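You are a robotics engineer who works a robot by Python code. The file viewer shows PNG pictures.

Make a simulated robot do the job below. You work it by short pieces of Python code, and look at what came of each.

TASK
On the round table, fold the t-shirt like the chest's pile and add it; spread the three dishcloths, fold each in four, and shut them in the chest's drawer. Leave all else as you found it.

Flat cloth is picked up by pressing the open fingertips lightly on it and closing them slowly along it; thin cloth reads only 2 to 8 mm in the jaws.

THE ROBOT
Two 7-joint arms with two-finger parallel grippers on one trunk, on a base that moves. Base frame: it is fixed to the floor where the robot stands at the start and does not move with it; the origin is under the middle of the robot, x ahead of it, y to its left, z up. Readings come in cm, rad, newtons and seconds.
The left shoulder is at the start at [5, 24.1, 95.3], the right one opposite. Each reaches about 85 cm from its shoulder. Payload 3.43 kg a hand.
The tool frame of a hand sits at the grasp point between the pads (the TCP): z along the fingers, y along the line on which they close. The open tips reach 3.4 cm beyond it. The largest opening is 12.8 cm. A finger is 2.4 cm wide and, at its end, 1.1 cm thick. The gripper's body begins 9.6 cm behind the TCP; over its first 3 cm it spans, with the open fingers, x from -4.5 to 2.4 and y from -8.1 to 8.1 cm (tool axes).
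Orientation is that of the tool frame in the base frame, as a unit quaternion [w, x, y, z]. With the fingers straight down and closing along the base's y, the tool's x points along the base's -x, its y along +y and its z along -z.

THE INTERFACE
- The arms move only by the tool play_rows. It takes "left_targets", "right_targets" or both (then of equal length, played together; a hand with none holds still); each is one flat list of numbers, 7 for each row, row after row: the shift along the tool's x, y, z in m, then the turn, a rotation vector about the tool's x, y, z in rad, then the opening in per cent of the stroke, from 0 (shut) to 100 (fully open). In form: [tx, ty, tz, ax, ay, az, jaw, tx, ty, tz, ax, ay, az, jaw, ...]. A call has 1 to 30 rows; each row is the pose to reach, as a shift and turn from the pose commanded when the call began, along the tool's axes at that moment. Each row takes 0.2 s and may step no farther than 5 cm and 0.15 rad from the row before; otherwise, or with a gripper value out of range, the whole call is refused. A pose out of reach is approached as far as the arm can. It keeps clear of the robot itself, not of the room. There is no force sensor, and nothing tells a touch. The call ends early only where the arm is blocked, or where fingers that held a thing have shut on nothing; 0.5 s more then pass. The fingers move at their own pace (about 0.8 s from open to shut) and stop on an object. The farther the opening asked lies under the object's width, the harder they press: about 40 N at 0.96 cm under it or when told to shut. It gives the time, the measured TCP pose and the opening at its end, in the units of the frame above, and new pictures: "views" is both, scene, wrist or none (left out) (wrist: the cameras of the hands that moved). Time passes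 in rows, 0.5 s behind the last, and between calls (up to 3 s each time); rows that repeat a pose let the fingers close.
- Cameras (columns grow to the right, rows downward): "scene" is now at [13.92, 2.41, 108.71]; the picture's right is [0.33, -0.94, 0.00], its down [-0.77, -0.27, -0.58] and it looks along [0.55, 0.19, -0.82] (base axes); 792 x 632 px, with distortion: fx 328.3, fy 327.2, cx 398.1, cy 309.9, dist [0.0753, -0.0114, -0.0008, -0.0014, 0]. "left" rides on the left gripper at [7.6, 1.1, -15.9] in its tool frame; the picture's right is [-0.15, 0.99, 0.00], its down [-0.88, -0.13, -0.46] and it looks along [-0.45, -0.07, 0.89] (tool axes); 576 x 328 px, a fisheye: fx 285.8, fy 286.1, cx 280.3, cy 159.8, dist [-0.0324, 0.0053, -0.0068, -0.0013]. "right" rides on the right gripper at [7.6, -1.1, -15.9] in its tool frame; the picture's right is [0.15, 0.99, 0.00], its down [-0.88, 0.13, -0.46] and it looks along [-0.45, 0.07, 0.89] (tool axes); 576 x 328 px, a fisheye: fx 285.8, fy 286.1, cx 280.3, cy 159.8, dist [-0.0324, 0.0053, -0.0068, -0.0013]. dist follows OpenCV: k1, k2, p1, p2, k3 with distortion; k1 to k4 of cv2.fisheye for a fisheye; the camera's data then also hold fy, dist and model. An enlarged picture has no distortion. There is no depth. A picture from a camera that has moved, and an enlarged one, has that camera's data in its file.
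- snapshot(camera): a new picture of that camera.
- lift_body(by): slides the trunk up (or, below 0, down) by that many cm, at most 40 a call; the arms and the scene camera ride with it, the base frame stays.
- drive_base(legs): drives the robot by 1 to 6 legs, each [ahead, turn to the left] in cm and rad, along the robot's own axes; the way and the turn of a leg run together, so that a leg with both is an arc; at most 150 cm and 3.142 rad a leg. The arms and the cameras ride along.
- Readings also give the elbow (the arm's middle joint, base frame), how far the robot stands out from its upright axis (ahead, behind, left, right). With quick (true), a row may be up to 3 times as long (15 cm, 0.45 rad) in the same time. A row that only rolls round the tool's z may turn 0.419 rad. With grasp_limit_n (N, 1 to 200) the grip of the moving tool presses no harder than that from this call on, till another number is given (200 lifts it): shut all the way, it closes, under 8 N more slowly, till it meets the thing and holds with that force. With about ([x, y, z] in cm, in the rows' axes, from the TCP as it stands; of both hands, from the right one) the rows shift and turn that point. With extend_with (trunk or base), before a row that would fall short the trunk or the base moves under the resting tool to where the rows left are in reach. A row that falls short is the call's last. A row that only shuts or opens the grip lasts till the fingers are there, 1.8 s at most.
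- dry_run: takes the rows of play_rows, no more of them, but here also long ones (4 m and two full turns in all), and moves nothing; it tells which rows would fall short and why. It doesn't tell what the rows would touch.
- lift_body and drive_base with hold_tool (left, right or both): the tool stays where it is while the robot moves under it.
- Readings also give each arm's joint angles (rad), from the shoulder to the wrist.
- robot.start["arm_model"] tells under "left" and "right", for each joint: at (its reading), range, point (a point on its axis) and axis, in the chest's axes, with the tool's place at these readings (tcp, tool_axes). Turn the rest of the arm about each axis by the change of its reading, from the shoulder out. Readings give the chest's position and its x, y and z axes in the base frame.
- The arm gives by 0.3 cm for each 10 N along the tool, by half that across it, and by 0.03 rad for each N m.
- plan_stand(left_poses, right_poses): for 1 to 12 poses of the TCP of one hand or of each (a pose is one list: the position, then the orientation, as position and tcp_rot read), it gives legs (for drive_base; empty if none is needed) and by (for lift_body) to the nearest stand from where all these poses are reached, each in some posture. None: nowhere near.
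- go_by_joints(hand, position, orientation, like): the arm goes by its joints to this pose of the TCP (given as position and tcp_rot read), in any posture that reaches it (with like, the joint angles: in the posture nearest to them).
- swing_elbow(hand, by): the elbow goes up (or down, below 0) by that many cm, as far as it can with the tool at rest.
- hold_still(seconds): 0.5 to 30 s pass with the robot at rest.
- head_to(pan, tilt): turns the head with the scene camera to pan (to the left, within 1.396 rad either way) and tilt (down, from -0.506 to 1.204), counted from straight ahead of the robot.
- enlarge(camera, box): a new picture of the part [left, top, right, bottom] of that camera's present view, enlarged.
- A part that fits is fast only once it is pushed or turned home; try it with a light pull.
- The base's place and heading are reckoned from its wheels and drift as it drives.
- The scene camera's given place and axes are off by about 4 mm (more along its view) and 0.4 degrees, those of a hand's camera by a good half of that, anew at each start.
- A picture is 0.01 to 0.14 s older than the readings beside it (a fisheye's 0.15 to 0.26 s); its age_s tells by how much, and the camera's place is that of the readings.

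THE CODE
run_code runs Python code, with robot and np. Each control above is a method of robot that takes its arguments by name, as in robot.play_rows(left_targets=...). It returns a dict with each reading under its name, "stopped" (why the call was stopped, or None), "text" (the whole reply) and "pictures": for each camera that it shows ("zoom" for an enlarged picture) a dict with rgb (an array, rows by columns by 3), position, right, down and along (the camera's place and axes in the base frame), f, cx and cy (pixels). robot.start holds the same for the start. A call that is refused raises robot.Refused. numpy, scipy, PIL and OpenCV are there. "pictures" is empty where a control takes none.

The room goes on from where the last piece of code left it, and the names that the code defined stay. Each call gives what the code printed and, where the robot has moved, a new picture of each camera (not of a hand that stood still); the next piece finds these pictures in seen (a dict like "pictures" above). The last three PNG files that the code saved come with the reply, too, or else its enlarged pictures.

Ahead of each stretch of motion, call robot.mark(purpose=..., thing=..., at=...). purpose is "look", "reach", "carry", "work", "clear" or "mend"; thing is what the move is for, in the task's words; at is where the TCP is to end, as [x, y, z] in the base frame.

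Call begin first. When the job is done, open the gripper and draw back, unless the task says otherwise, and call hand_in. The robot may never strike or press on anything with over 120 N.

Request:
begin()

```text
The code runs in /workdir/runs/start0.
time_s: 0.0
left_position: [47.09, 38.75, 75.09]
left_tcp_rot: [0.0, 0.0, 1.0, 0.0]
left_opening: 12.81
left_joint angles: [-0.77, 2.239, 0.515, 1.634, 2.04, -1.21, 0.389]
left_elbow: [20.2, 47.8, 108.5]
right_position: [43.87, -3.89, 83.01]
right_tcp_rot: [0.0, 0.0, 1.0, 0.0]
right_opening: 12.81
right_joint angles: [1.794, 0.321, -1.497, 1.606, -1.353, 1.705, -1.834]
right_elbow: [34.3, -32.0, 102.1]
trunk travel left (down, up): [-12.5, 27.6]
robot x, y, heading: [0.08, 0.22, 0.001]
stands out: [52.0, 28.0, 55.0, 38.0]
chest position: [-0.0, 0.0, 95.34]
chest axes: [[1.0, 0.0, 0.0], [0.0, 1.0, 0.0], [0.0, 0.0, 1.0]]
head pan, tilt: [0.335, 0.953]
at 0 s; pictures: scene, right, left
```

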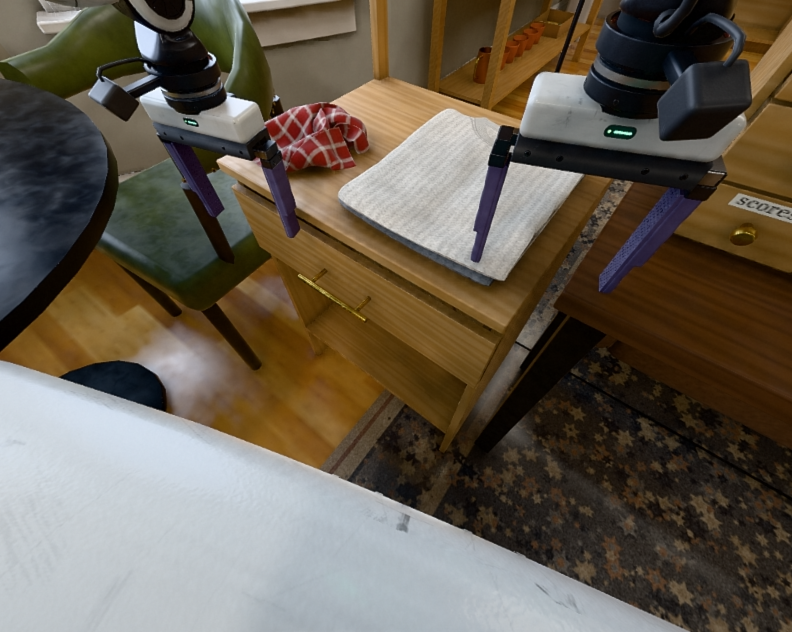

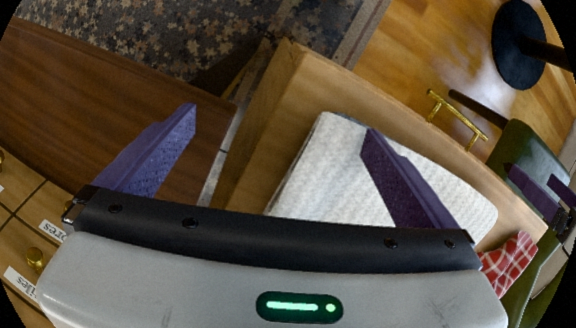

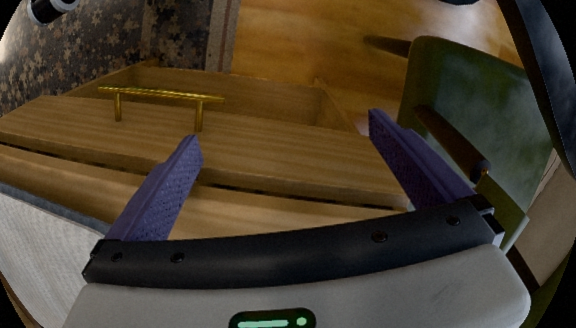

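```python
import numpy as np, cv2, json
from PIL import Image
print({k:(v if k not in('pictures','text','arm_model') else '...') for k,v in robot.start.items()})
print(robot.start['arm_model'])
p=robot.start['pictures']['scene']; print({k:v for k,v in p.items() if k!='rgb'})
def save(p,name): Image.fromarray(np.asarray(p['rgb']).astype(np.uint8)).save(name)
S0=p
r=robot.enlarge(camera='scene',box=[200,60,640,360]); Z0=r['pictures']['zoom']; save(Z0,'z0.png'); print({k:v for k,v in Z0.items() if k!='rgb'}, Z0['rgb'].shape)
robot.mark(purpose='look',thing='round table',at=[47,38,75])
r=robot.head_to(pan=1.3,tilt=0.7); S1=r['pictures']['scene']; print(r['text'])
```

```text
{'stopped': None, 'text': '...', 'time_s': 0.0, 'left_position': [47.09, 38.75, 75.09], 'left_tcp_rot': [0.0, 0.0, 1.0, 0.0], 'left_opening': 12.81, 'left_joint angles': [-0.77, 2.239, 0.515, 1.634, 2.04, -1.21, 0.389], 'left_elbow': [20.2, 47.8, 108.5], 'right_position': [43.87, -3.89, 83.01], 'right_tcp_rot': [0.0, 0.0, 1.0, 0.0], 'right_opening': 12.81, 'right_joint angles': [1.794, 0.321, -1.497, 1.606, -1.353, 1.705, -1.834], 'right_elbow': [34.3, -32.0, 102.1], 'trunk travel left (down, up)': [-12.5, 27.6], 'robot x, y, heading': [0.08, 0.22, 0.001], 'stands out': [52.0, 28.0, 55.0, 38.0], 'chest position': [-0.0, 0.0, 95.34], 'chest axes': [[1.0, 0.0, 0.0], [0.0, 1.0, 0.0], [0.0, 0.0, 1.0]], 'head pan, tilt': [0.335, 0.953], 'pictures': '...', 'arm_model': '...'}
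{'left': {'at': [-0.76969, 2.23943, 0.51574, 1.6331, 2.04064, -1.20899, 0.38834], 'range': [[-1.15192, 2.96706], [-0.40143, 2.56563], [-2.56563, 2.56563], [0.03491, 2.51327], [-2.86234, 2.86234], [-2.00713, 2.00713], [-3.00197, 3.00197]], 'point': [[5.0, 17.67, 0.0], [5.0, 24.11, 0.0], [9.01, 31.41, 4.14], [20.16, 47.83, 13.14], [29.44, 45.96, 10.59], [47.1, 38.74, 3.35], [47.09, 38.74, -2.15]], 'axis': [[0.0, -1.0, 0.0], [0.7181, 0.0, -0.6959], [-0.4314, -0.7847, -0.4451], [-0.1209, 0.5392, -0.8334], [-0.8654, 0.354, 0.3546], [-0.3788, -0.9255, -0.0005], [0.0004, -0.0007, 1.0]], 'slides': [False, False, False, False, False, False, False], 'tcp': [47.09, 38.75, -20.25], 'tool_axes': [[-1.0, 0.0001, 0.0004], [0.0001, 1.0, 0.0007], [-0.0004, 0.0007, -1.0]]}, 'right': {'at': [1.79437, 0.32184, -1.49679, 1.6064, -1.35193, 1.70571, -1.83399], 'range': [[-1.15192, 2.96706], [-0.40143, 2.56563], [-2.56563, 2.56563], [0.03491, 2.51327], [-2.86234, 2.86234], [-2.00713, 2.00713], [-3.00197, 3.00197]], 'point': [[5.0, -17.68, 0.0], [5.0, -24.12, 0.0], [13.6, -27.06, 1.96], [34.26, -32.03, 6.81], [38.6, -23.41, 8.53], [43.87, -3.89, 11.27], [43.87, -3.89, 5.77]], 'axis': [[0.0, -1.0, 0.0], [0.2218, 0.0, -0.9751], [0.925, -0.3163, 0.2104], [-0.244, -0.0702, 0.9672], [0.258, 0.9567, 0.1345], [-0.9655, 0.2604, -0.0003], [0.0002, -0.0001, -1.0]], 'slides': [False, False, False, False, False, False, False], 'tcp': [43.87, -3.89, -12.33], 'tool_axes': [[-1.0, 0.0002, -0.0002], [0.0002, 1.0, -0.0001], [0.0002, -0.0001, -1.0]]}}
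{'position': array([ 13.92,   2.41, 108.71]), 'right': array([ 0.3284, -0.9445,  0.    ]), 'down': array([-0.7702, -0.2678, -0.5788]), 'along': array([ 0.5467,  0.1901, -0.8155]), 'f': 328.3, 'cx': 398.1, 'cy': 309.9, 'fy': 327.2, 'dist': array([ 0.0753, -0.0114, -0.0008, -0.0014,  0.    ]), 'model': 'radial', 'age_s': 0.034}
{'position': array([ 13.92,   2.41, 108.71]), 'right': array([ 0.3284, -0.9445,  0.    ]), 'down': array([-0.7702, -0.2678, -0.5788]), 'along': array([ 0.5467,  0.1901, -0.8155]), 'f': 609.3, 'cx': 357.4, 'cy': 493.4, 'age_s': 0.034} (632, 792, 3)
time_s: 1.6
left_position: [47.09, 38.75, 75.09]
left_tcp_rot: [0.0, 0.0, 1.0, 0.0]
left_opening: 12.81
left_joint angles: [-0.77, 2.239, 0.515, 1.634, 2.04, -1.21, 0.389]
left_elbow: [20.2, 47.8, 108.5]
right_position: [43.87, -3.89, 83.01]
right_tcp_rot: [0.0, 0.0, 1.0, 0.0]
right_opening: 12.81
right_joint angles: [1.794, 0.321, -1.497, 1.606, -1.353, 1.705, -1.834]
right_elbow: [34.3, -32.0, 102.1]
trunk travel left (down, up): [-12.5, 27.6]
robot x, y, heading: [0.08, 0.22, 0.001]
stands out: [52.0, 28.0, 55.0, 38.0]
chest position: [-0.0, 0.0, 95.34]
chest axes: [[1.0, 0.0, 0.0], [0.0, 1.0, 0.0], [0.0, 0.0, 1.0]]
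head pan, tilt: [1.299, 0.7]
at 2 s; pictures: scene, z0.png
```

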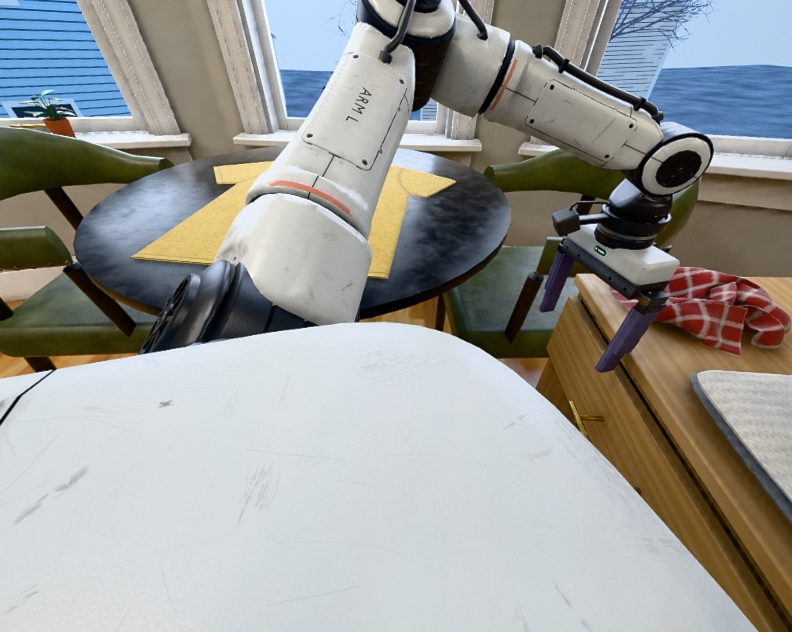

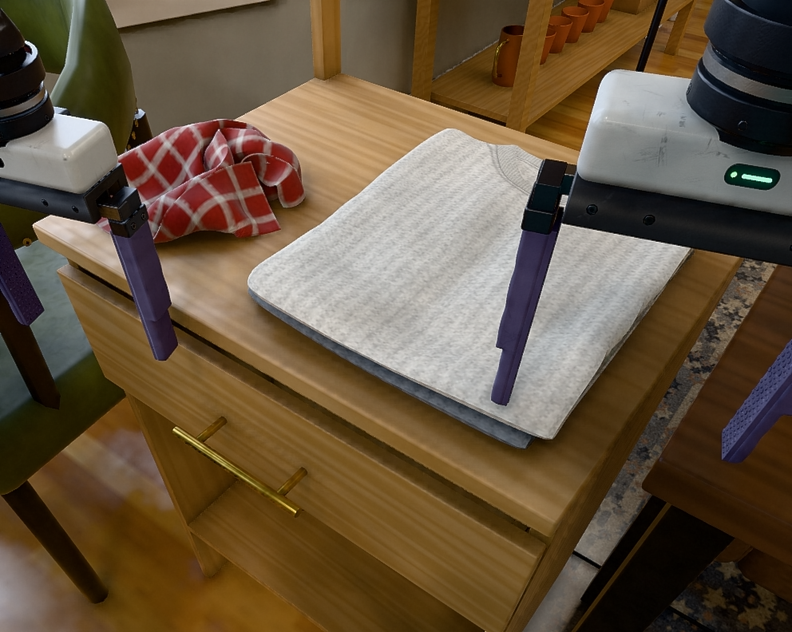

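```python
r=robot.enlarge(camera='scene',box=[60,100,530,330]); Z1=r['pictures']['zoom']; save(Z1,'z1.png')
robot.mark(purpose='look',thing='dishcloths',at=[47,38,75])
r=robot.head_to(pan=0.3,tilt=0.4); S2=r['pictures']['scene']; save(S2,'s2.png')
r=robot.head_to(pan=-0.9,tilt=0.55); S3=r['pictures']['scene']
```

```text
at 5 s; pictures: scene, z1.png, s2.png
```

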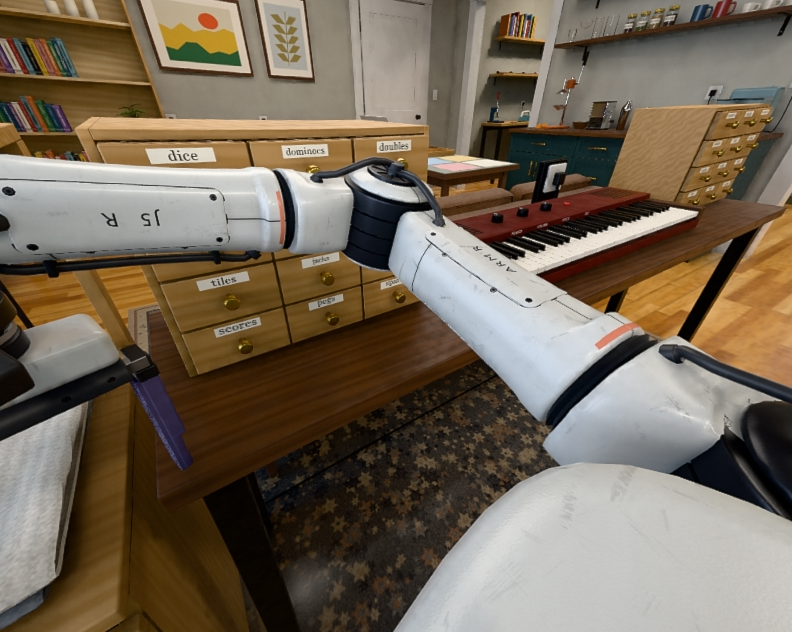

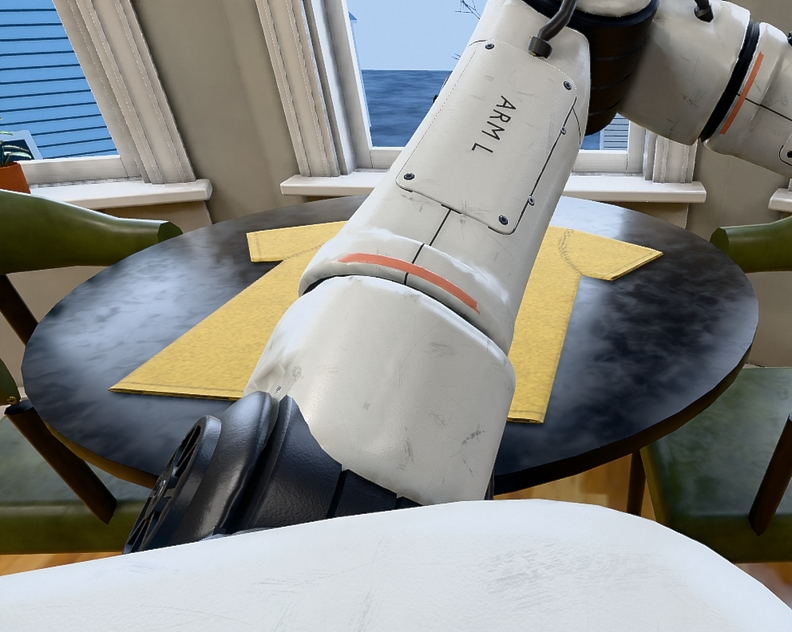

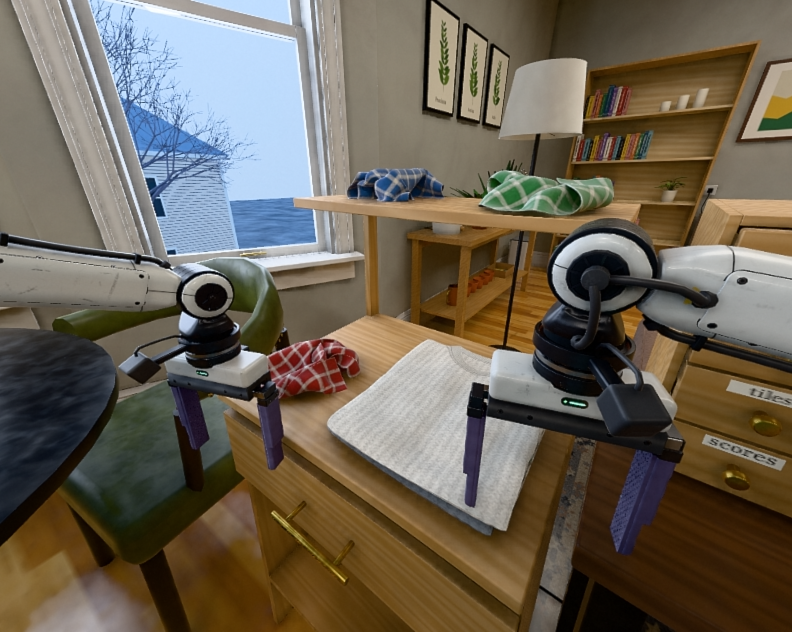

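```python
lib='''
import numpy as np, cv2
from PIL import Image
from scipy.spatial.transform import Rotation as Rot
np.set_printoptions(precision=2,suppress=True,linewidth=150)
def save(p,name):
    a=p['rgb'] if isinstance(p,dict) else p
    Image.fromarray(np.asarray(a).astype(np.uint8)).save(name)
def Kof(p): return np.array([[p['f'],0,p['cx']],[0,p.get('fy',p['f']),p['cy']],[0,0,1.]])
def Rof(p): return np.array([p['right'],p['down'],p['along']],float)
def rays(p,uv):
    uv=np.asarray(uv,float).reshape(-1,1,2); K=Kof(p); m=p.get('model')
    if m is None: n=cv2.undistortPoints(uv,K,np.zeros(5))
    elif m=='radial': n=cv2.undistortPointsIter(uv,K,np.array(p['dist'],float),None,None,(3,50,1e-9))
    else: n=cv2.fisheye.undistortPoints(uv,K,np.array(p['dist'],float)[:4].reshape(4,1))
    n=n.reshape(-1,2); d=np.c_[n,np.ones(len(n))]@Rof(p)
    return d/np.linalg.norm(d,axis=1)[:,None]
def onz(p,uv,z):
    d=rays(p,uv); o=np.array(p['position'],float); t=(z-o[2])/d[:,2]
    r=o+d*t[:,None]
    return r[0] if np.ndim(uv)==1 else r
def proj(p,P):
    P=np.asarray(P,float); one=P.ndim==1; c=(P.reshape(-1,3)-np.array(p['position']))@Rof(p).T; K=Kof(p); m=p.get('model')
    bad=c[:,2]<=1e-3; c[bad,2]=1e-3
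    x=c[:,0]/c[:,2]; y=c[:,1]/c[:,2]; r2=x*x+y*y
    if m=='radial':
        k1,k2,p1,p2,k3=p['dist']; s=1+k1*r2+k2*r2**2+k3*r2**3
        bad|=r2>4
        x,y=x*s+2*p1*x*y+p2*(r2+2*x*x), y*s+p1*(r2+2*y*y)+2*p2*x*y
    elif m is not None:
        k=p['dist']; r=np.sqrt(r2)+1e-12; t=np.arctan(r); td=t*(1+k[0]*t**2+k[1]*t**4+k[2]*t**6+k[3]*t**8); x,y=x*td/r,y*td/r
    uv=np.c_[K[0,0]*x+K[0,2],K[1,1]*y+K[1,2]]; uv[bad]=-1e4
    return uv[0] if one else uv
def tri(*obs):
    A=np.zeros((3,3)); b=np.zeros(3); L=[]
    for p,uv in obs:
        d=rays(p,uv)[0]; o=np.array(p['position'],float); M=np.eye(3)-np.outer(d,d); A+=M; b+=M@o; L.append((M,o))
    X=np.linalg.solve(A,b)
    return X,[round(float(np.linalg.norm(M@(X-o))),2) for M,o in L]
def crop(p,box,s=3,name=None):
    a=np.asarray(p['rgb']).astype(np.uint8)[box[1]:box[3],box[0]:box[2]]
    a=cv2.resize(a,None,fx=s,fy=s,interpolation=cv2.INTER_CUBIC)
    if name: save(a,name)
    return a
'''
open('lib.py','w').write(lib); exec(lib)
R0=robot.start['pictures']['right']; L0=robot.start['pictures']['left']
for p in (S1,S2,S3): print(p['position'],p['along'])
crop(R0,[200,0,576,328],3,'a.png'); crop(L0,[0,40,450,280],3,'b.png'); crop(S0,[200,60,620,460],3,'c.png')
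```

```text
[  9.31   8.27 110.74] [ 0.21  0.74 -0.64]
[ 15.96   2.79 113.48] [ 0.88  0.27 -0.39]
[ 12.65  -7.11 112.06] [ 0.53 -0.67 -0.52]
at 5 s; pictures: a.png, b.png, c.png
```

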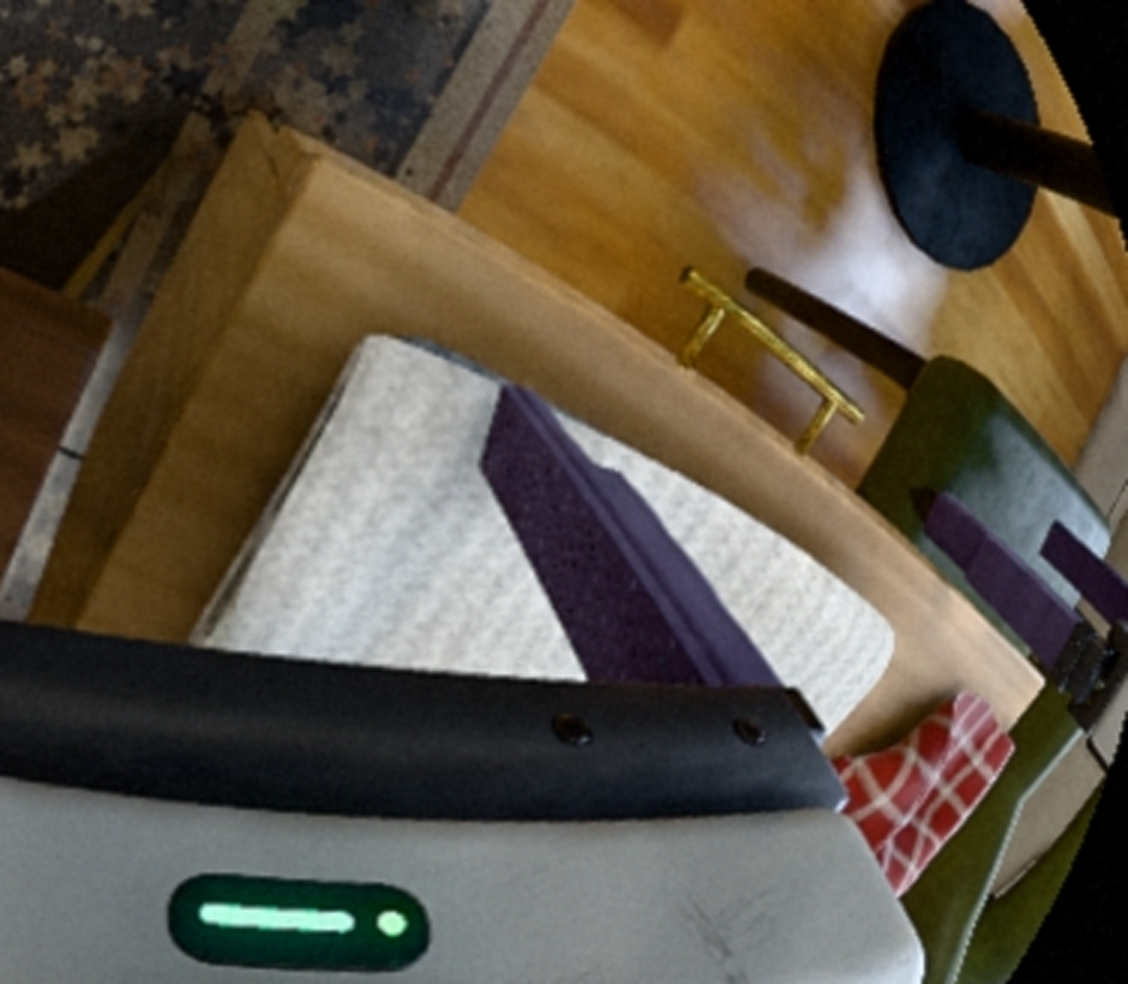

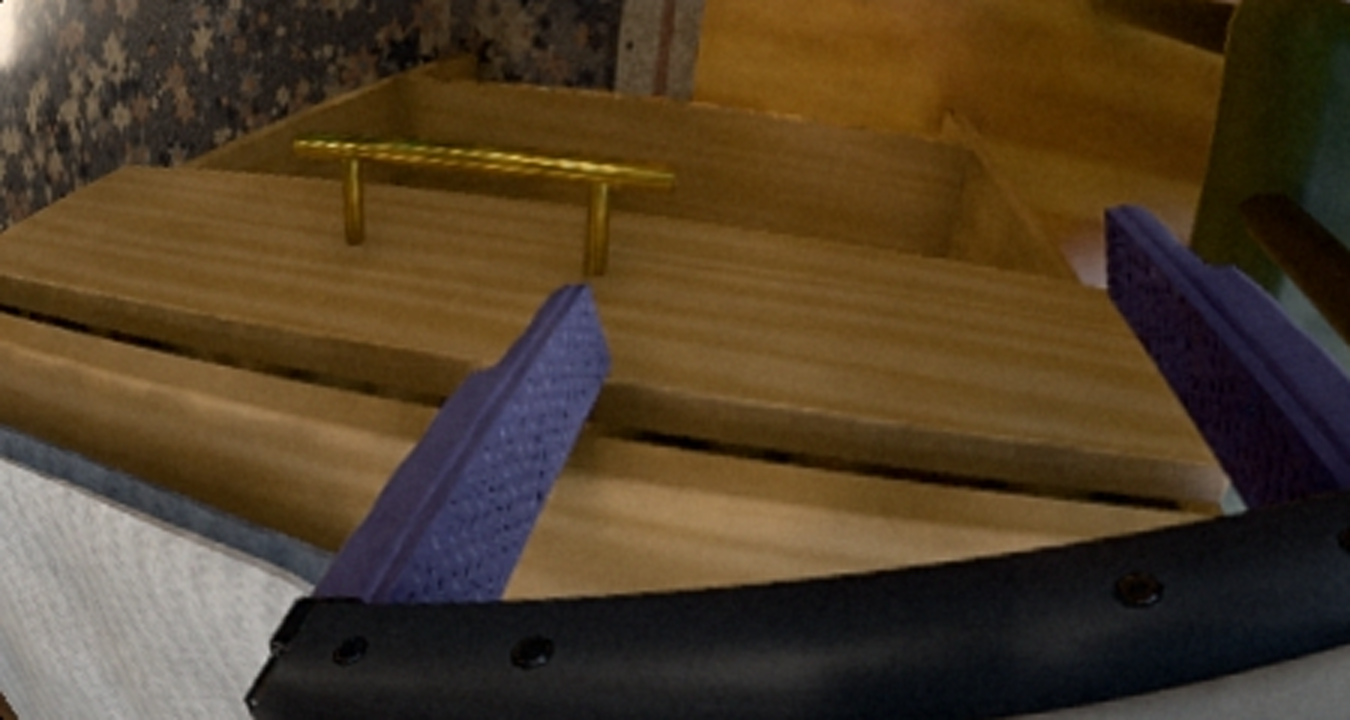

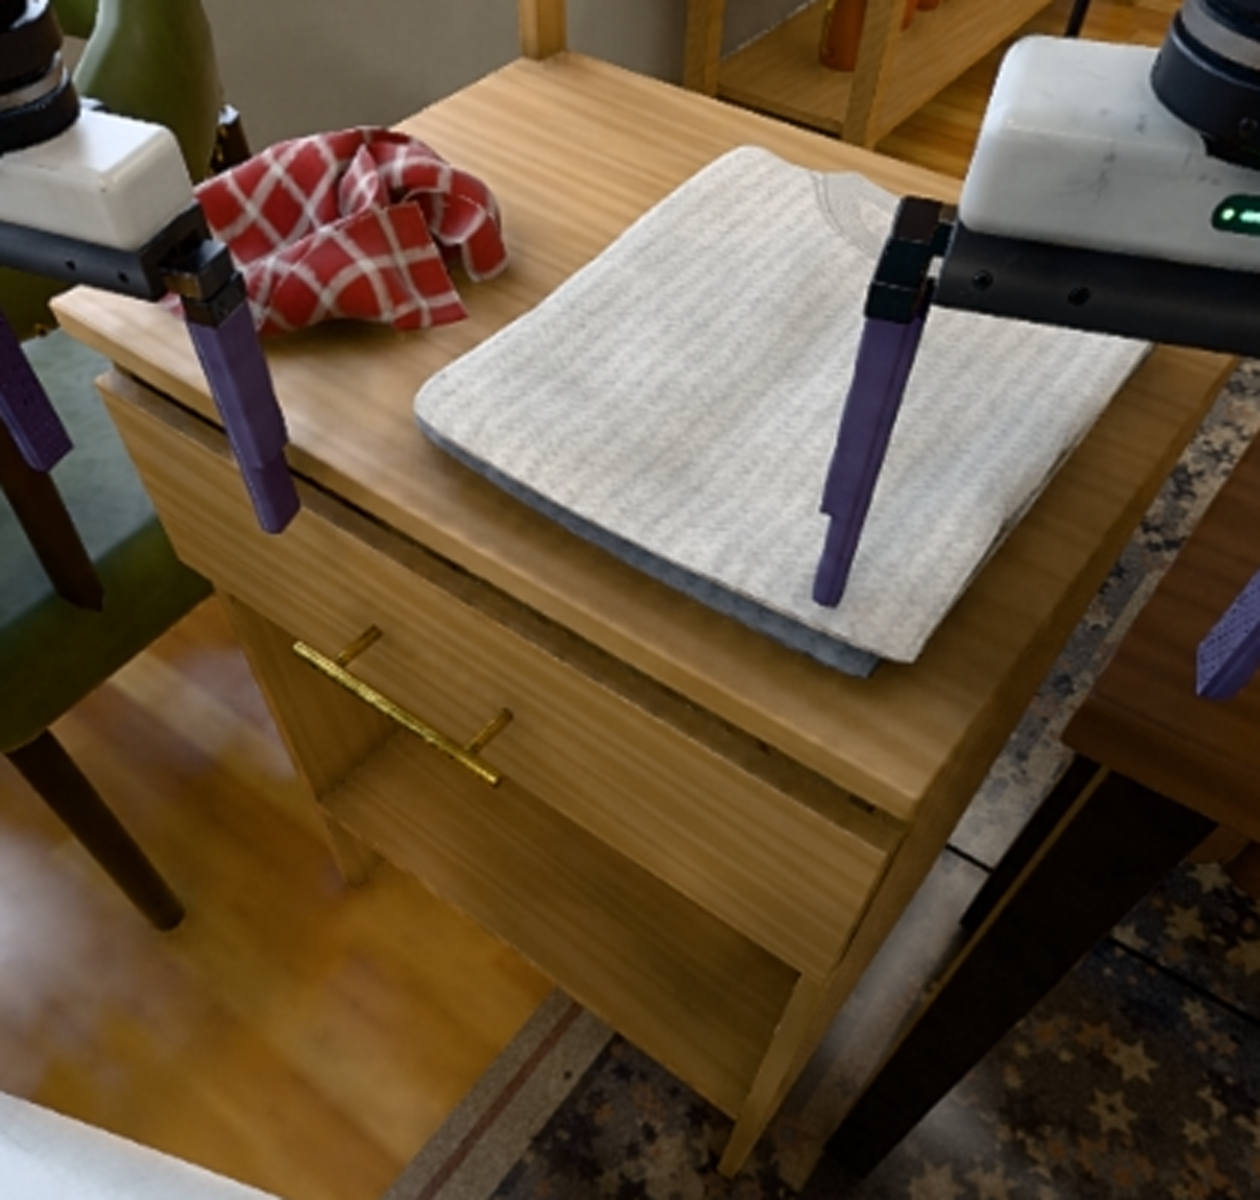

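```python
a=lambda x,y:(200+(x+.5)/3-.5,(y+.5)/3-.5)
b=lambda x,y:((x+.5)/3-.5,40+(y+.5)/3-.5)
c=lambda x,y:(200+(x+.5)/3-.5,60+(y+.5)/3-.5)
print('handle L',tri((S0,c(296,648)),(R0,a(860,416)),(L0,b(675,180))))
print('handle R',tri((S0,c(498,781)),(R0,a(686,273)),(L0,b(296,148))))
print('post L',tri((S0,c(376,631)),(L0,b(595,272))))
print('post R',tri((S0,c(506,715)),(L0,b(355,240))))
print('top FR',tri((S0,c(916,802)),(R0,a(318,158))))
print('top FL',tri((S0,c(50,299)),(R0,a(1044,682))))
print('pile FR',tri((S0,c(916,660)),(R0,a(368,337))))
print('pile FL',tri((S0,c(416,398)),(R0,a(893,640))))
print('foot L',onz(S0,c(355,885),0),'foot R',onz(S0,c(730,1172),0))
```

```text
handle L (array([46.01, 32.92, 62.18]), [0.42, 0.57, 0.2])
handle R (array([41.13, 17.53, 62.16]), [0.27, 0.53, 0.36])
post L (array([49.07, 29.2 , 62.45]), [0.05, 0.05])
post R (array([45.86, 19.12, 62.17]), [0.01, 0.01])
top FR (array([38.14, -2.69, 75.31]), [0.01, 0.01])
top FL (array([55.91, 50.44, 74.96]), [0.72, 0.72])
pile FR (array([41.93, -1.11, 79.18]), [0.01, 0.01])
pile FL (array([50.38, 24.12, 78.72]), [0.65, 0.65])
foot L [57.97 48.92  0.  ] foot R [41.06 -2.83  0.  ]
at 5 s; pictures: none, as the robot has not moved
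```

```python
lib2='''
def ortho(p,z,center,size,ang=0.,s=10,name=None,grid=5):
    # up in picture = direction ang (base); right = ang-90deg
    W,H=int(size[0]*s),int(size[1]*s)
    up=np.array([np.cos(ang),np.sin(ang)]); rt=np.array([np.sin(ang),-np.cos(ang)])
    X,Y=np.meshgrid((np.arange(W)-W/2)/s,(H/2-np.arange(H))/s)
    P=np.array(center[:2])+X[...,None]*rt+Y[...,None]*up
    P=np.concatenate([P,np.full((H,W,1),z)],2).reshape(-1,3)
    uv=proj(p,P).reshape(H,W,2).astype(np.float32)
    im=cv2.remap(np.asarray(p['rgb']).astype(np.uint8),uv[...,0],uv[...,1],cv2.INTER_CUBIC)
    raw=im.copy()
    if grid:
        ov=im.copy()
        for g in np.arange(-200,201,grid):
            x=int(round(W/2+g*s)); y=int(round(H/2-g*s))
            if 0<=x<W: cv2.line(ov,(x,0),(x,H),(0,255,255) if g else (255,0,0),1); cv2.putText(im,str(g),(x+2,12),0,.4,(255,255,0),1); cv2.putText(ov,str(g),(x+2,12),0,.4,(255,255,0),1)
            if 0<=y<H: cv2.line(ov,(0,y),(W,y),(0,255,255) if g else (255,0,0),1); cv2.putText(im,str(g),(2,y-2),0,.4,(255,255,0),1); cv2.putText(ov,str(g),(2,y-2),0,.4,(255,255,0),1)
        im=cv2.addWeighted(ov,.3,im,.7,0)
    if name: save(im,name)
    return raw
'''
open('lib.py','a').write(lib2); exec(lib2)
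ca=np.arctan2(-0.318,0.948)
ortho(S0,78.8,(38.14,-2.69)+np.array([0.318,0.948])*25+np.array([0.948,-0.318])*22,(70,60),ca,12,'a.png')
ortho(S2,78.8,(38.14,-2.69)+np.array([0.318,0.948])*25+np.array([0.948,-0.318])*22,(70,60),ca,12,'b.png')
ortho(Z1,75,(20,100),(130,130),np.pi/2,7,'c.png',10)
```

```text
at 5 s; pictures: a.png, b.png, c.png
```

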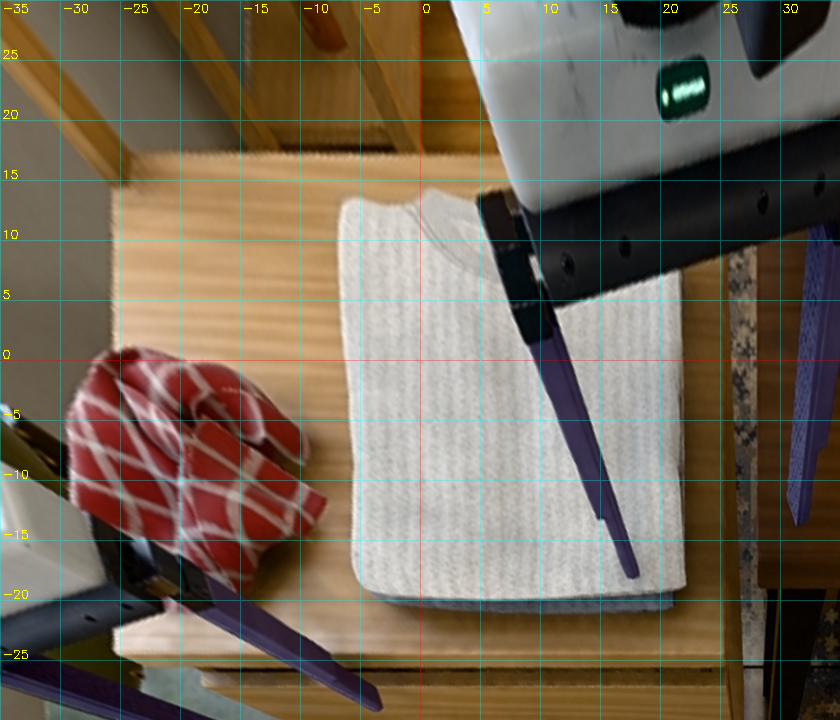

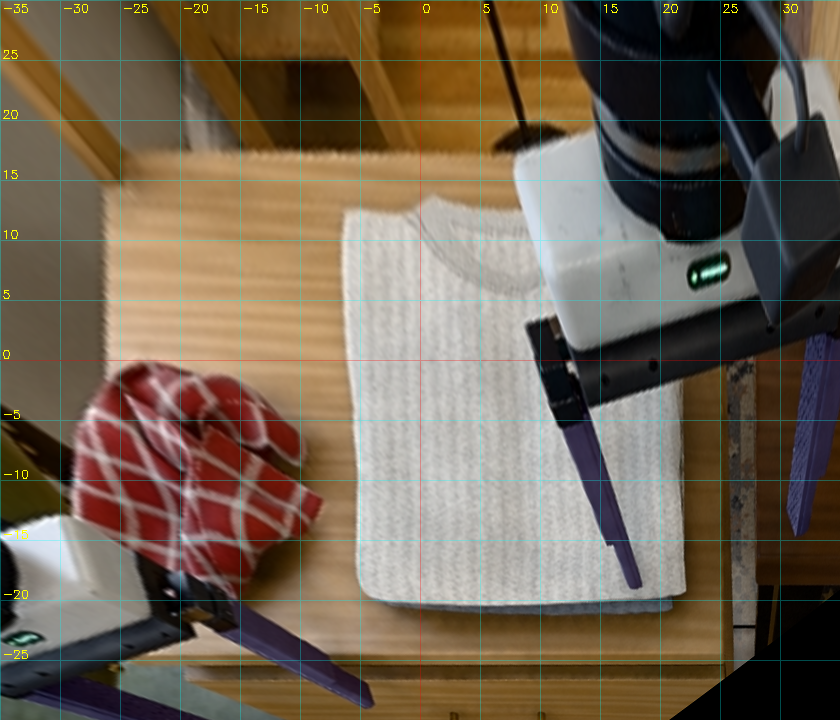

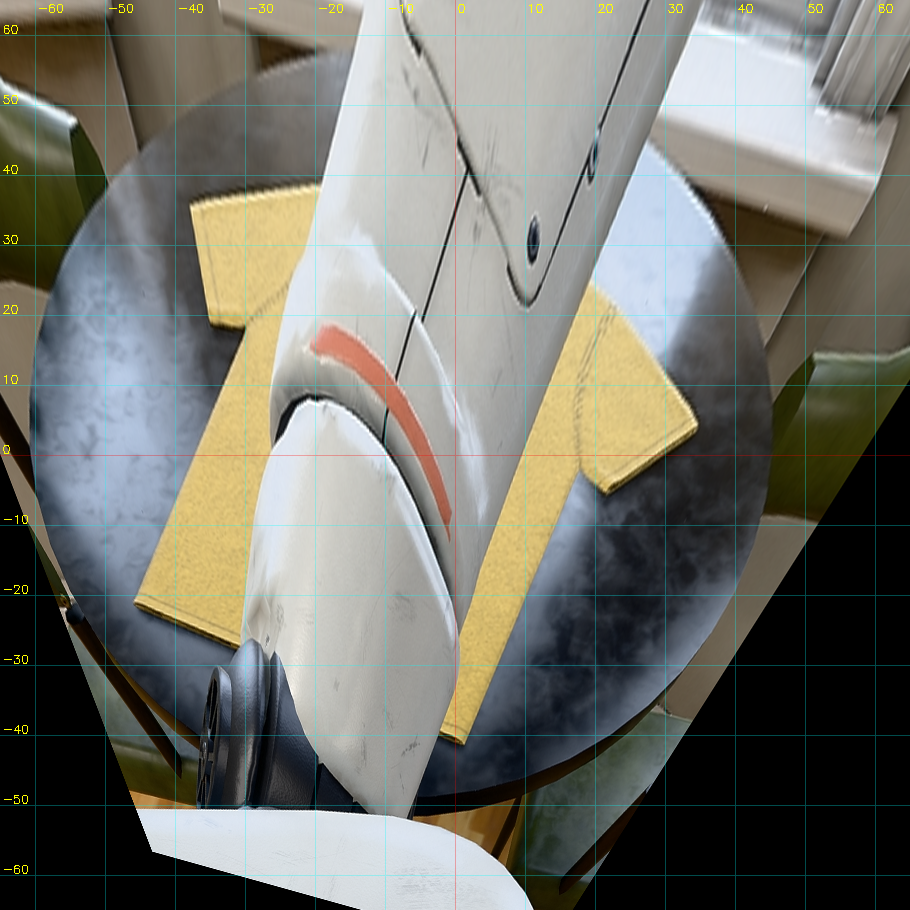

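```python
# table edge points in S0,S1,S2 for a circle fit with unknown height
e1=[(75,240),(85,215),(130,184),(200,160),(450,160),(490,180),(511,212),(497,250),(460,275),(400,297),(100,279),(140,303)]
e0=[(20,82),(60,97),(95,125),(110,165),(100,205),(70,247),(30,293),(2,320)]
crop(S0,[0,60,200,420],3,'a.png'); crop(S2,[280,150,660,360],3,'b.png')
ortho(S1,45,(0,80),(220,160),np.pi/2,4,'c.png',10)
print('chest back left',onz(S0,(385,76),75),onz(S2,(378,313),75))
```

```text
chest back left [100.35  35.72  75.  ] [99.3  34.98 75.  ]
at 5 s; pictures: a.png, b.png, c.png
```

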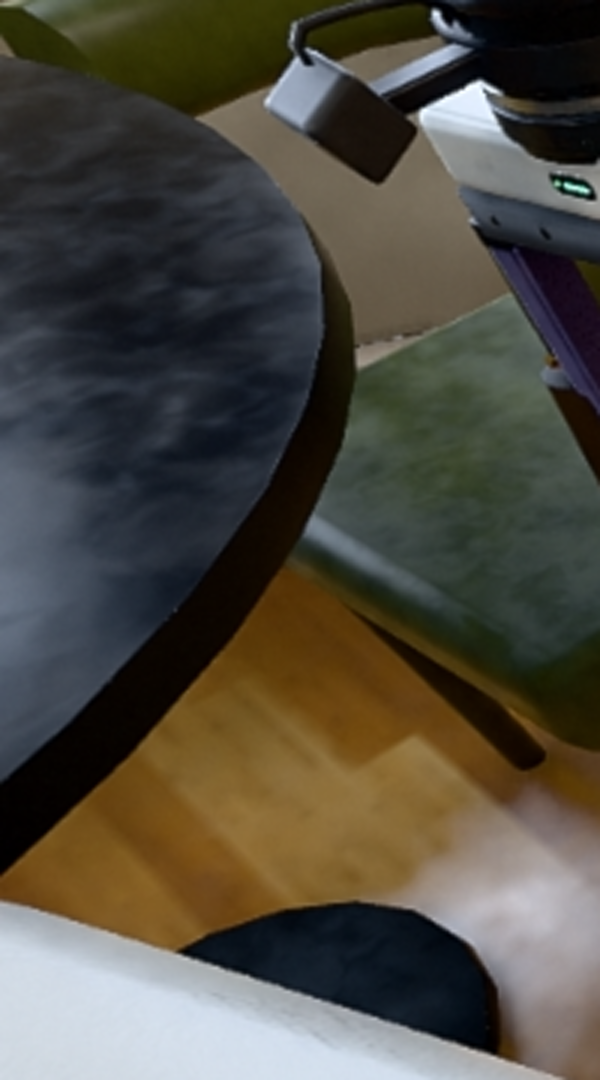

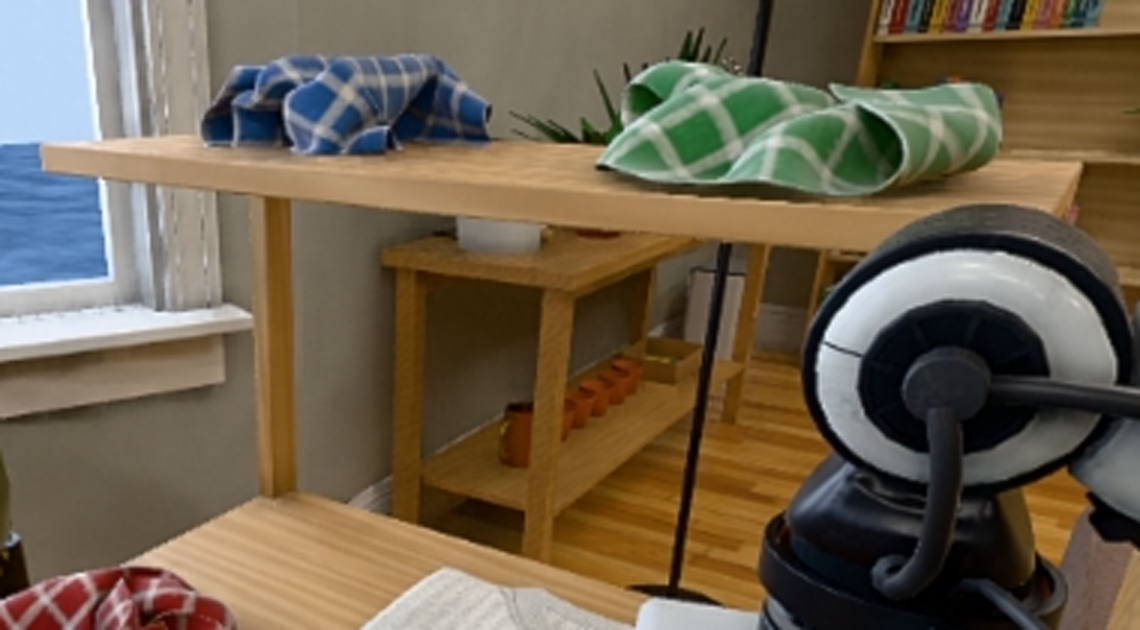

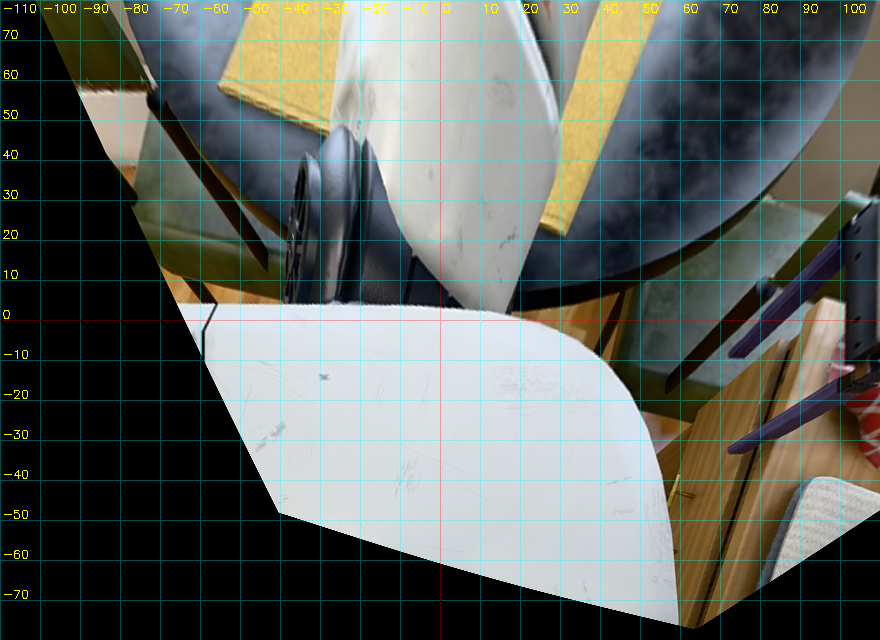

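```python
bb=lambda x,y:(280+(x+.5)/3-.5,150+(y+.5)/3-.5)
C0=np.array([38.14,-2.69]); cu=np.array([0.318,0.948]); cv_=np.array([0.948,-0.318])
def onplane(p,uv,P0,n):
    d=rays(p,uv)[0]; o=np.array(p['position']); return o+d*(np.dot(np.array(P0)-o,n)/np.dot(d,n))
def inchest(P): return np.array([np.dot(P[:2]-C0,cv_),np.dot(P[:2]-C0,cu),P[2]])
n=np.r_[cu,0]
P=onplane(S2,bb(42,145),np.r_[C0+cu*56,0],n); print('shelf FL',P,inchest(P))
P=onplane(S2,bb(42,170),np.r_[C0+cu*56,0],n); print('shelf FL under',P,inchest(P))
P=onplane(S2,bb(1082,162),np.r_[C0+cv_*47,0],np.r_[cv_,0]); print('shelf BR',P,inchest(P))
for nm,uv in [('blue',(340,155)),('blueL',(205,145)),('blueR',(490,141)),('gcorner',(598,167)),('g2',(850,196)),('g3',(990,165))]:
    P=onz(S2,bb(*uv),103.5); print(nm,P,inchest(P))
aa=lambda x,y:((x+.5)/3-.5,60+(y+.5)/3-.5)
print('ped',onz(S0,[aa(180,950),aa(270,912),aa(360,902),aa(440,930),aa(487,1000)],2))
from scipy.optimize import least_squares
e0=[aa(0,57),aa(100,80),aa(200,120),aa(275,185),aa(320,270),aa(318,370),aa(270,480),aa(175,608),aa(50,735),aa(2,780)]
ez=[(21,372),(38,322),(90,277),(183,232),(260,211),(640,208),(712,240),(750,285),(757,330),(735,378),(690,418),(600,453),(510,474),(45,425),(110,462),(155,476)]
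def res(x):
    P=np.r_[onz(S0,e0,x[3]),onz(Z1,ez,x[3])]
    return np.linalg.norm(P[:,:2]-x[:2],axis=1)-x[2]
s=least_squares(res,[12,104,53,75]); print(s.x,s.fun)
# robot chest silhouette
for z in (98,100,102): print(z,onz(S0,[(5,362),(300,462),(660,628)],z)[:,:2].ravel(),onz(S1,[(200,350),(400,324),(520,365),(620,470),(750,620)],z)[:,:2].ravel())
```

```text
shelf FL [ 76.61  43.47 108.31] [ 21.79  55.99 108.31]
shelf FL under [ 76.36  43.55 106.75] [ 21.53  55.99 106.75]
shelf BR [ 82.72 -17.57 107.94] [ 46.99   0.07 107.94]
blue [133.84  41.41 103.5 ] [ 76.7   72.24 103.5 ]
blueL [142.23  62.89 103.5 ] [ 77.83  95.27 103.5 ]
blueR [161.29  28.36 103.5 ] [106.88  68.6  103.5 ]
gcorner [126.59  10.84 103.5 ] [ 79.55  40.95 103.5 ]
g2 [105.37 -10.07 103.5 ] [ 66.08  14.39 103.5 ]
g3 [132.81 -25.54 103.5 ] [ 97.01   8.45 103.5 ]
ped [[ 23.34 123.61   2.  ]
 [ 29.77 118.73   2.  ]
 [ 33.75 110.7    2.  ]
 [ 33.65  99.89   2.  ]
 [ 28.52  89.11   2.  ]]
[12.18 91.84 46.72 79.77] [-0.57 -0.33 -0.08 -0.2   0.08  0.26  0.24  0.17  0.08  0.1  -0.48 -0.25 -0.14  0.65  0.27  0.81 -0.21 -1.08 -0.46  0.51  1.13  0.43 -0.11 -0.25
 -0.28 -0.27]
98 [14.73 16.63 14.91  5.83 14.68 -3.61] [ 2.72 22.46 13.14 21.59 18.07 17.09 18.83 11.69 19.07  7.61]
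100 [14.58 13.97 14.73  5.19 14.54 -2.49] [ 3.75 20.23 12.53 19.5  16.69 15.7  17.33 11.16 17.54  7.72]
102 [14.43 11.32 14.54  4.55 14.4  -1.36] [ 4.79 18.01 11.93 17.41 15.32 14.32 15.84 10.62 16.    7.82]
at 5 s; pictures: none, as the robot has not moved
```

```python
lib3='''
AM=robot.start['arm_model']
def fk(h,q,full=False):
    m=AM[h]; R=np.eye(3); t=np.zeros(3); pts=[]; axs=[]
    for i in range(7):
        p=np.array(m['point'][i]); a=np.array(m['axis'][i]); a=a/np.linalg.norm(a)
        pts.append(R@p+t); axs.append(R@a)
        th=q[i]-m['at'][i]; Kx=np.array([[0,-a[2],a[1]],[a[2],0,-a[0]],[-a[1],a[0],0]])
        Ri=np.eye(3)+np.sin(th)*Kx+(1-np.cos(th))*Kx@Kx
        t=R@(p-Ri@p)+t; R=R@Ri
    P=R@np.array(m['tcp'])+t; Rt=R@np.array(m['tool_axes']).T
    return (P,Rt,np.array(pts),np.array(axs)) if full else (P,Rt)
def q2R(q): return Rot.from_quat([q[1],q[2],q[3],q[0]]).as_matrix()
def R2q(R): q=Rot.from_matrix(R).as_quat(); return [float(q[3]),float(q[0]),float(q[1]),float(q[2])]
def Rz(a): return Rot.from_rotvec([0,0,a]).as_matrix()
RD=np.diag([-1.,1,-1])
ST={}; CMD={}; JAW={'left':100.,'right':100.}
def upd(r,reset=False):
    global PIC
    for k,v in r.items():
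        if k not in('pictures','text'): ST[k]=v
    for h in('left','right'):
        if reset or h not in CMD: CMD[h]=(np.array(ST[h+'_position'],float),q2R(ST[h+'_tcp_rot']))
    if r.get('stopped'): print('STOPPED:',r['stopped']); print(r['text'])
    return r
def rob(): return np.array(ST['robot x, y, heading'],float)
def W(p):   # robot frame -> base frame
    x,y,a=rob(); return Rz(a)@np.array(p,float)+[x,y,0]
def Lc(P):
    x,y,a=rob(); return (np.array(P,float)-[x,y,0])@Rz(a)
def ori(yaw=0.,tilt=0.,side=0.):
    # robot frame; yaw about z, tilt: tips lean to the hand's forward (-x tool), side: tips lean to the hand's left
    return Rz(yaw)@Rot.from_rotvec([0,-tilt,0]).as_matrix()@Rot.from_rotvec([side,0,0]).as_matrix()@RD
def WR(R): return Rz(rob()[2])@R
def cur(h):  # commanded pose in robot frame
    return Lc(CMD[h][0]),Rz(-rob()[2])@CMD[h][1]
def show():
    for h in('left','right'):
        P=np.array(ST[h+'_position']); R=q2R(ST[h+'_tcp_rot'])
        print(h,'loc',Lc(P),'err',(P-CMD[h][0])@Rz(rob()[2]),'rerr %.3f'%Rot.from_matrix(R.T@CMD[h][1]).magnitude(),'open',ST[h+'_opening'],'q',ST[h+'_joint angles'],'elb',Lc(ST[h+'_elbow']))
    print('t',ST['time_s'],'rob',rob(),'chest z',ST['chest position'][2],'out',ST['stands out'])
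def slerp(R0,R1,s): return R0@Rot.from_rotvec(Rot.from_matrix(R0.T@R1).as_rotvec()*s).as_matrix()
def seg(a,b,n,ease=False):
    out=[]
    for i in range(1,n+1):
        s=i/n
        if ease: s=.5*s+.5*(3*s*s-2*s**3)
        out.append((a[0]+(np.array(b[0],float)-a[0])*s,slerp(a[1],b[1],s),a[2]+(b[2]-a[2])*s))
    return out
def here(h): p,R=cur(h); return (p,R,JAW[h])
def curve(wps,n=None,v=4.2,w=0.125,rnd=6.):
    # smooth path through waypoints (corners rounded), resampled to n rows
    wps=[(np.array(p,float),R,j) for p,R,j in wps]
    D=[wps[0]]
    for a,b in zip(wps[:-1],wps[1:]):
        L=max(np.linalg.norm(b[0]-a[0])/v,Rot.from_matrix(a[1].T@b[1]).magnitude()/w,.05)
        D+=seg(a,b,max(1,int(round(L*10))))
    P=np.array([d[0] for d in D]); Q=np.array([Rot.from_matrix(d[1]).as_quat() for d in D]); J=np.array([d[2] for d in D],float)
    for i in range(1,len(Q)):
        if Q[i]@Q[i-1]<0: Q[i]*=-1
    from scipy.ndimage import gaussian_filter1d as gf
    def sm(A):
        k=int(4*rnd)+1; B=np.concatenate([np.repeat(A[:1],k,0),A,np.repeat(A[-1:],k,0)]); B=gf(B,rnd,axis=0,mode='nearest'); c=int(k-1.2*rnd); B=B[c:len(B)-c]
        s=np.linspace(0,1,len(B)).reshape((-1,)+(1,)*(A.ndim-1)); return B+(1-s)*(A[0]-B[0])+s*(A[-1]-B[-1])
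    if rnd>0: P,Q,J=sm(P),sm(Q),sm(J)
    if n is None: n=max(1,int(np.ceil((len(P)-1)/10)))
    t=np.linspace(0,len(P)-1,n+1)[1:]; ip=lambda A:np.array([np.interp(t,np.arange(len(A)),A[:,k]) for k in range(A.shape[1])]).T
    P2,Q2,J2=ip(P),ip(Q),ip(J[:,None])[:,0]
    return [(P2[i],Rot.from_quat(Q2[i]).as_matrix(),float(np.clip(J2[i],0,100))) for i in range(n)]
def curves(wl,wr,**k):
    n=max(len(curve(wl,**k)),len(curve(wr,**k))); return curve(wl,n,**k),curve(wr,n,**k)
def rows_of(h,tr):
    p0,R0=cur(h); out=[]
    for p,R,j in tr: out+=list(R0.T@(np.array(p)-p0)/100)+list(Rot.from_matrix(R0.T@R).as_rotvec())+[float(np.clip(j,0,100))]
    return [float(x) for x in out]
def play(left=None,right=None,**kw):
    T={h:t for h,t in(('left',left),('right',right)) if t}
    n=max(len(t) for t in T.values())
    for h in T: T[h]=list(T[h])+[T[h][-1]]*(n-len(T[h]))
    nch=int(np.ceil(n/30)); m=int(np.ceil(n/nch))
    for i in range(0,n,m):
        r=robot.play_rows(**{h+'_targets':rows_of(h,t[i:i+m]) for h,t in T.items()},**kw)
        upd(r); bad=bool(r.get('stopped'))
        for h,t in T.items():
            p,R,j=t[min(i+m,n)-1]; CMD[h]=(W(p),WR(R)); JAW[h]=j
            if np.linalg.norm(CMD[h][0]-ST[h+'_position'])>1.5: bad=True
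        if bad:
            print('OFF COURSE',r['text']); show(); upd(r,True); raise RuntimeError('play stopped')
    return r
def dry(left=None,right=None):
    T={h:t for h,t in(('left',left),('right',right)) if t}
    n=max(len(t) for t in T.values())
    for h in T: T[h]=list(T[h])+[T[h][-1]]*(n-len(T[h]))
    idx=np.unique(np.round(np.linspace(0,n-1,min(n,30))).astype(int))
    r=robot.dry_run(**{h+'_targets':rows_of(h,[t[i] for i in idx]) for h,t in T.items()}); print(r['text']); return r
def mark(purpose,thing,p): robot.mark(purpose=purpose,thing=thing,at=[round(float(x),1) for x in W(p)])
def loc(p):  # picture with its camera in the robot frame
    q=dict(p); R=Rz(rob()[2]); q['position']=Lc(p['position'])
    for k in('right','down','along'): q[k]=np.array(p[k])@R
    return q
def snap(c='scene'): return list(robot.snapshot(camera=c)['pictures'].values())[0]
def zoom(box,c='scene'): return robot.enlarge(camera=c,box=[int(x) for x in box])['pictures']['zoom']
'''
open('lib.py','a').write(lib3); exec(lib3)
upd(r,True); show()
for h in('left','right'): print(fk(h,ST[h+'_joint angles']))
ortho(S3,73,(20,-50),(160,160),0,5,'a.png',10)
print(onz(S3,[(160,497),(300,440),(480,362),(783,208)],73))
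print(onz(S0,[(487,452)],0))
```

```text
left loc [47.05 38.48 75.09] err [0. 0. 0.] rerr 0.000 open 12.81 q [-0.77, 2.239, 0.515, 1.634, 2.04, -1.21, 0.389] elb [ 20.17  47.56 108.5 ]
right loc [43.79 -4.15 83.01] err [0. 0. 0.] rerr 0.000 open 12.81 q [1.794, 0.321, -1.497, 1.606, -1.353, 1.705, -1.834] elb [ 34.19 -32.25 102.1 ]
t 5.1 rob [0.08 0.22 0.  ] chest z 95.34 out [52.0, 28.0, 55.0, 38.0]
(array([ 47.02,  38.77, -20.3 ]), array([[-1., -0., -0.],
       [-0.,  1.,  0.],
       [ 0.,  0., -1.]]))
(array([ 43.89,  -3.86, -12.35]), array([[-1., -0.,  0.],
       [-0.,  1.,  0.],
       [-0.,  0., -1.]]))
[[  47.92   -7.76   73.  ]
 [  41.45  -21.9    73.  ]
 [  29.44  -51.96   73.  ]
 [ -20.03 -212.94   73.  ]]
[[ 45.14 -15.61   0.  ]]
at 5 s; pictures: a.png
```

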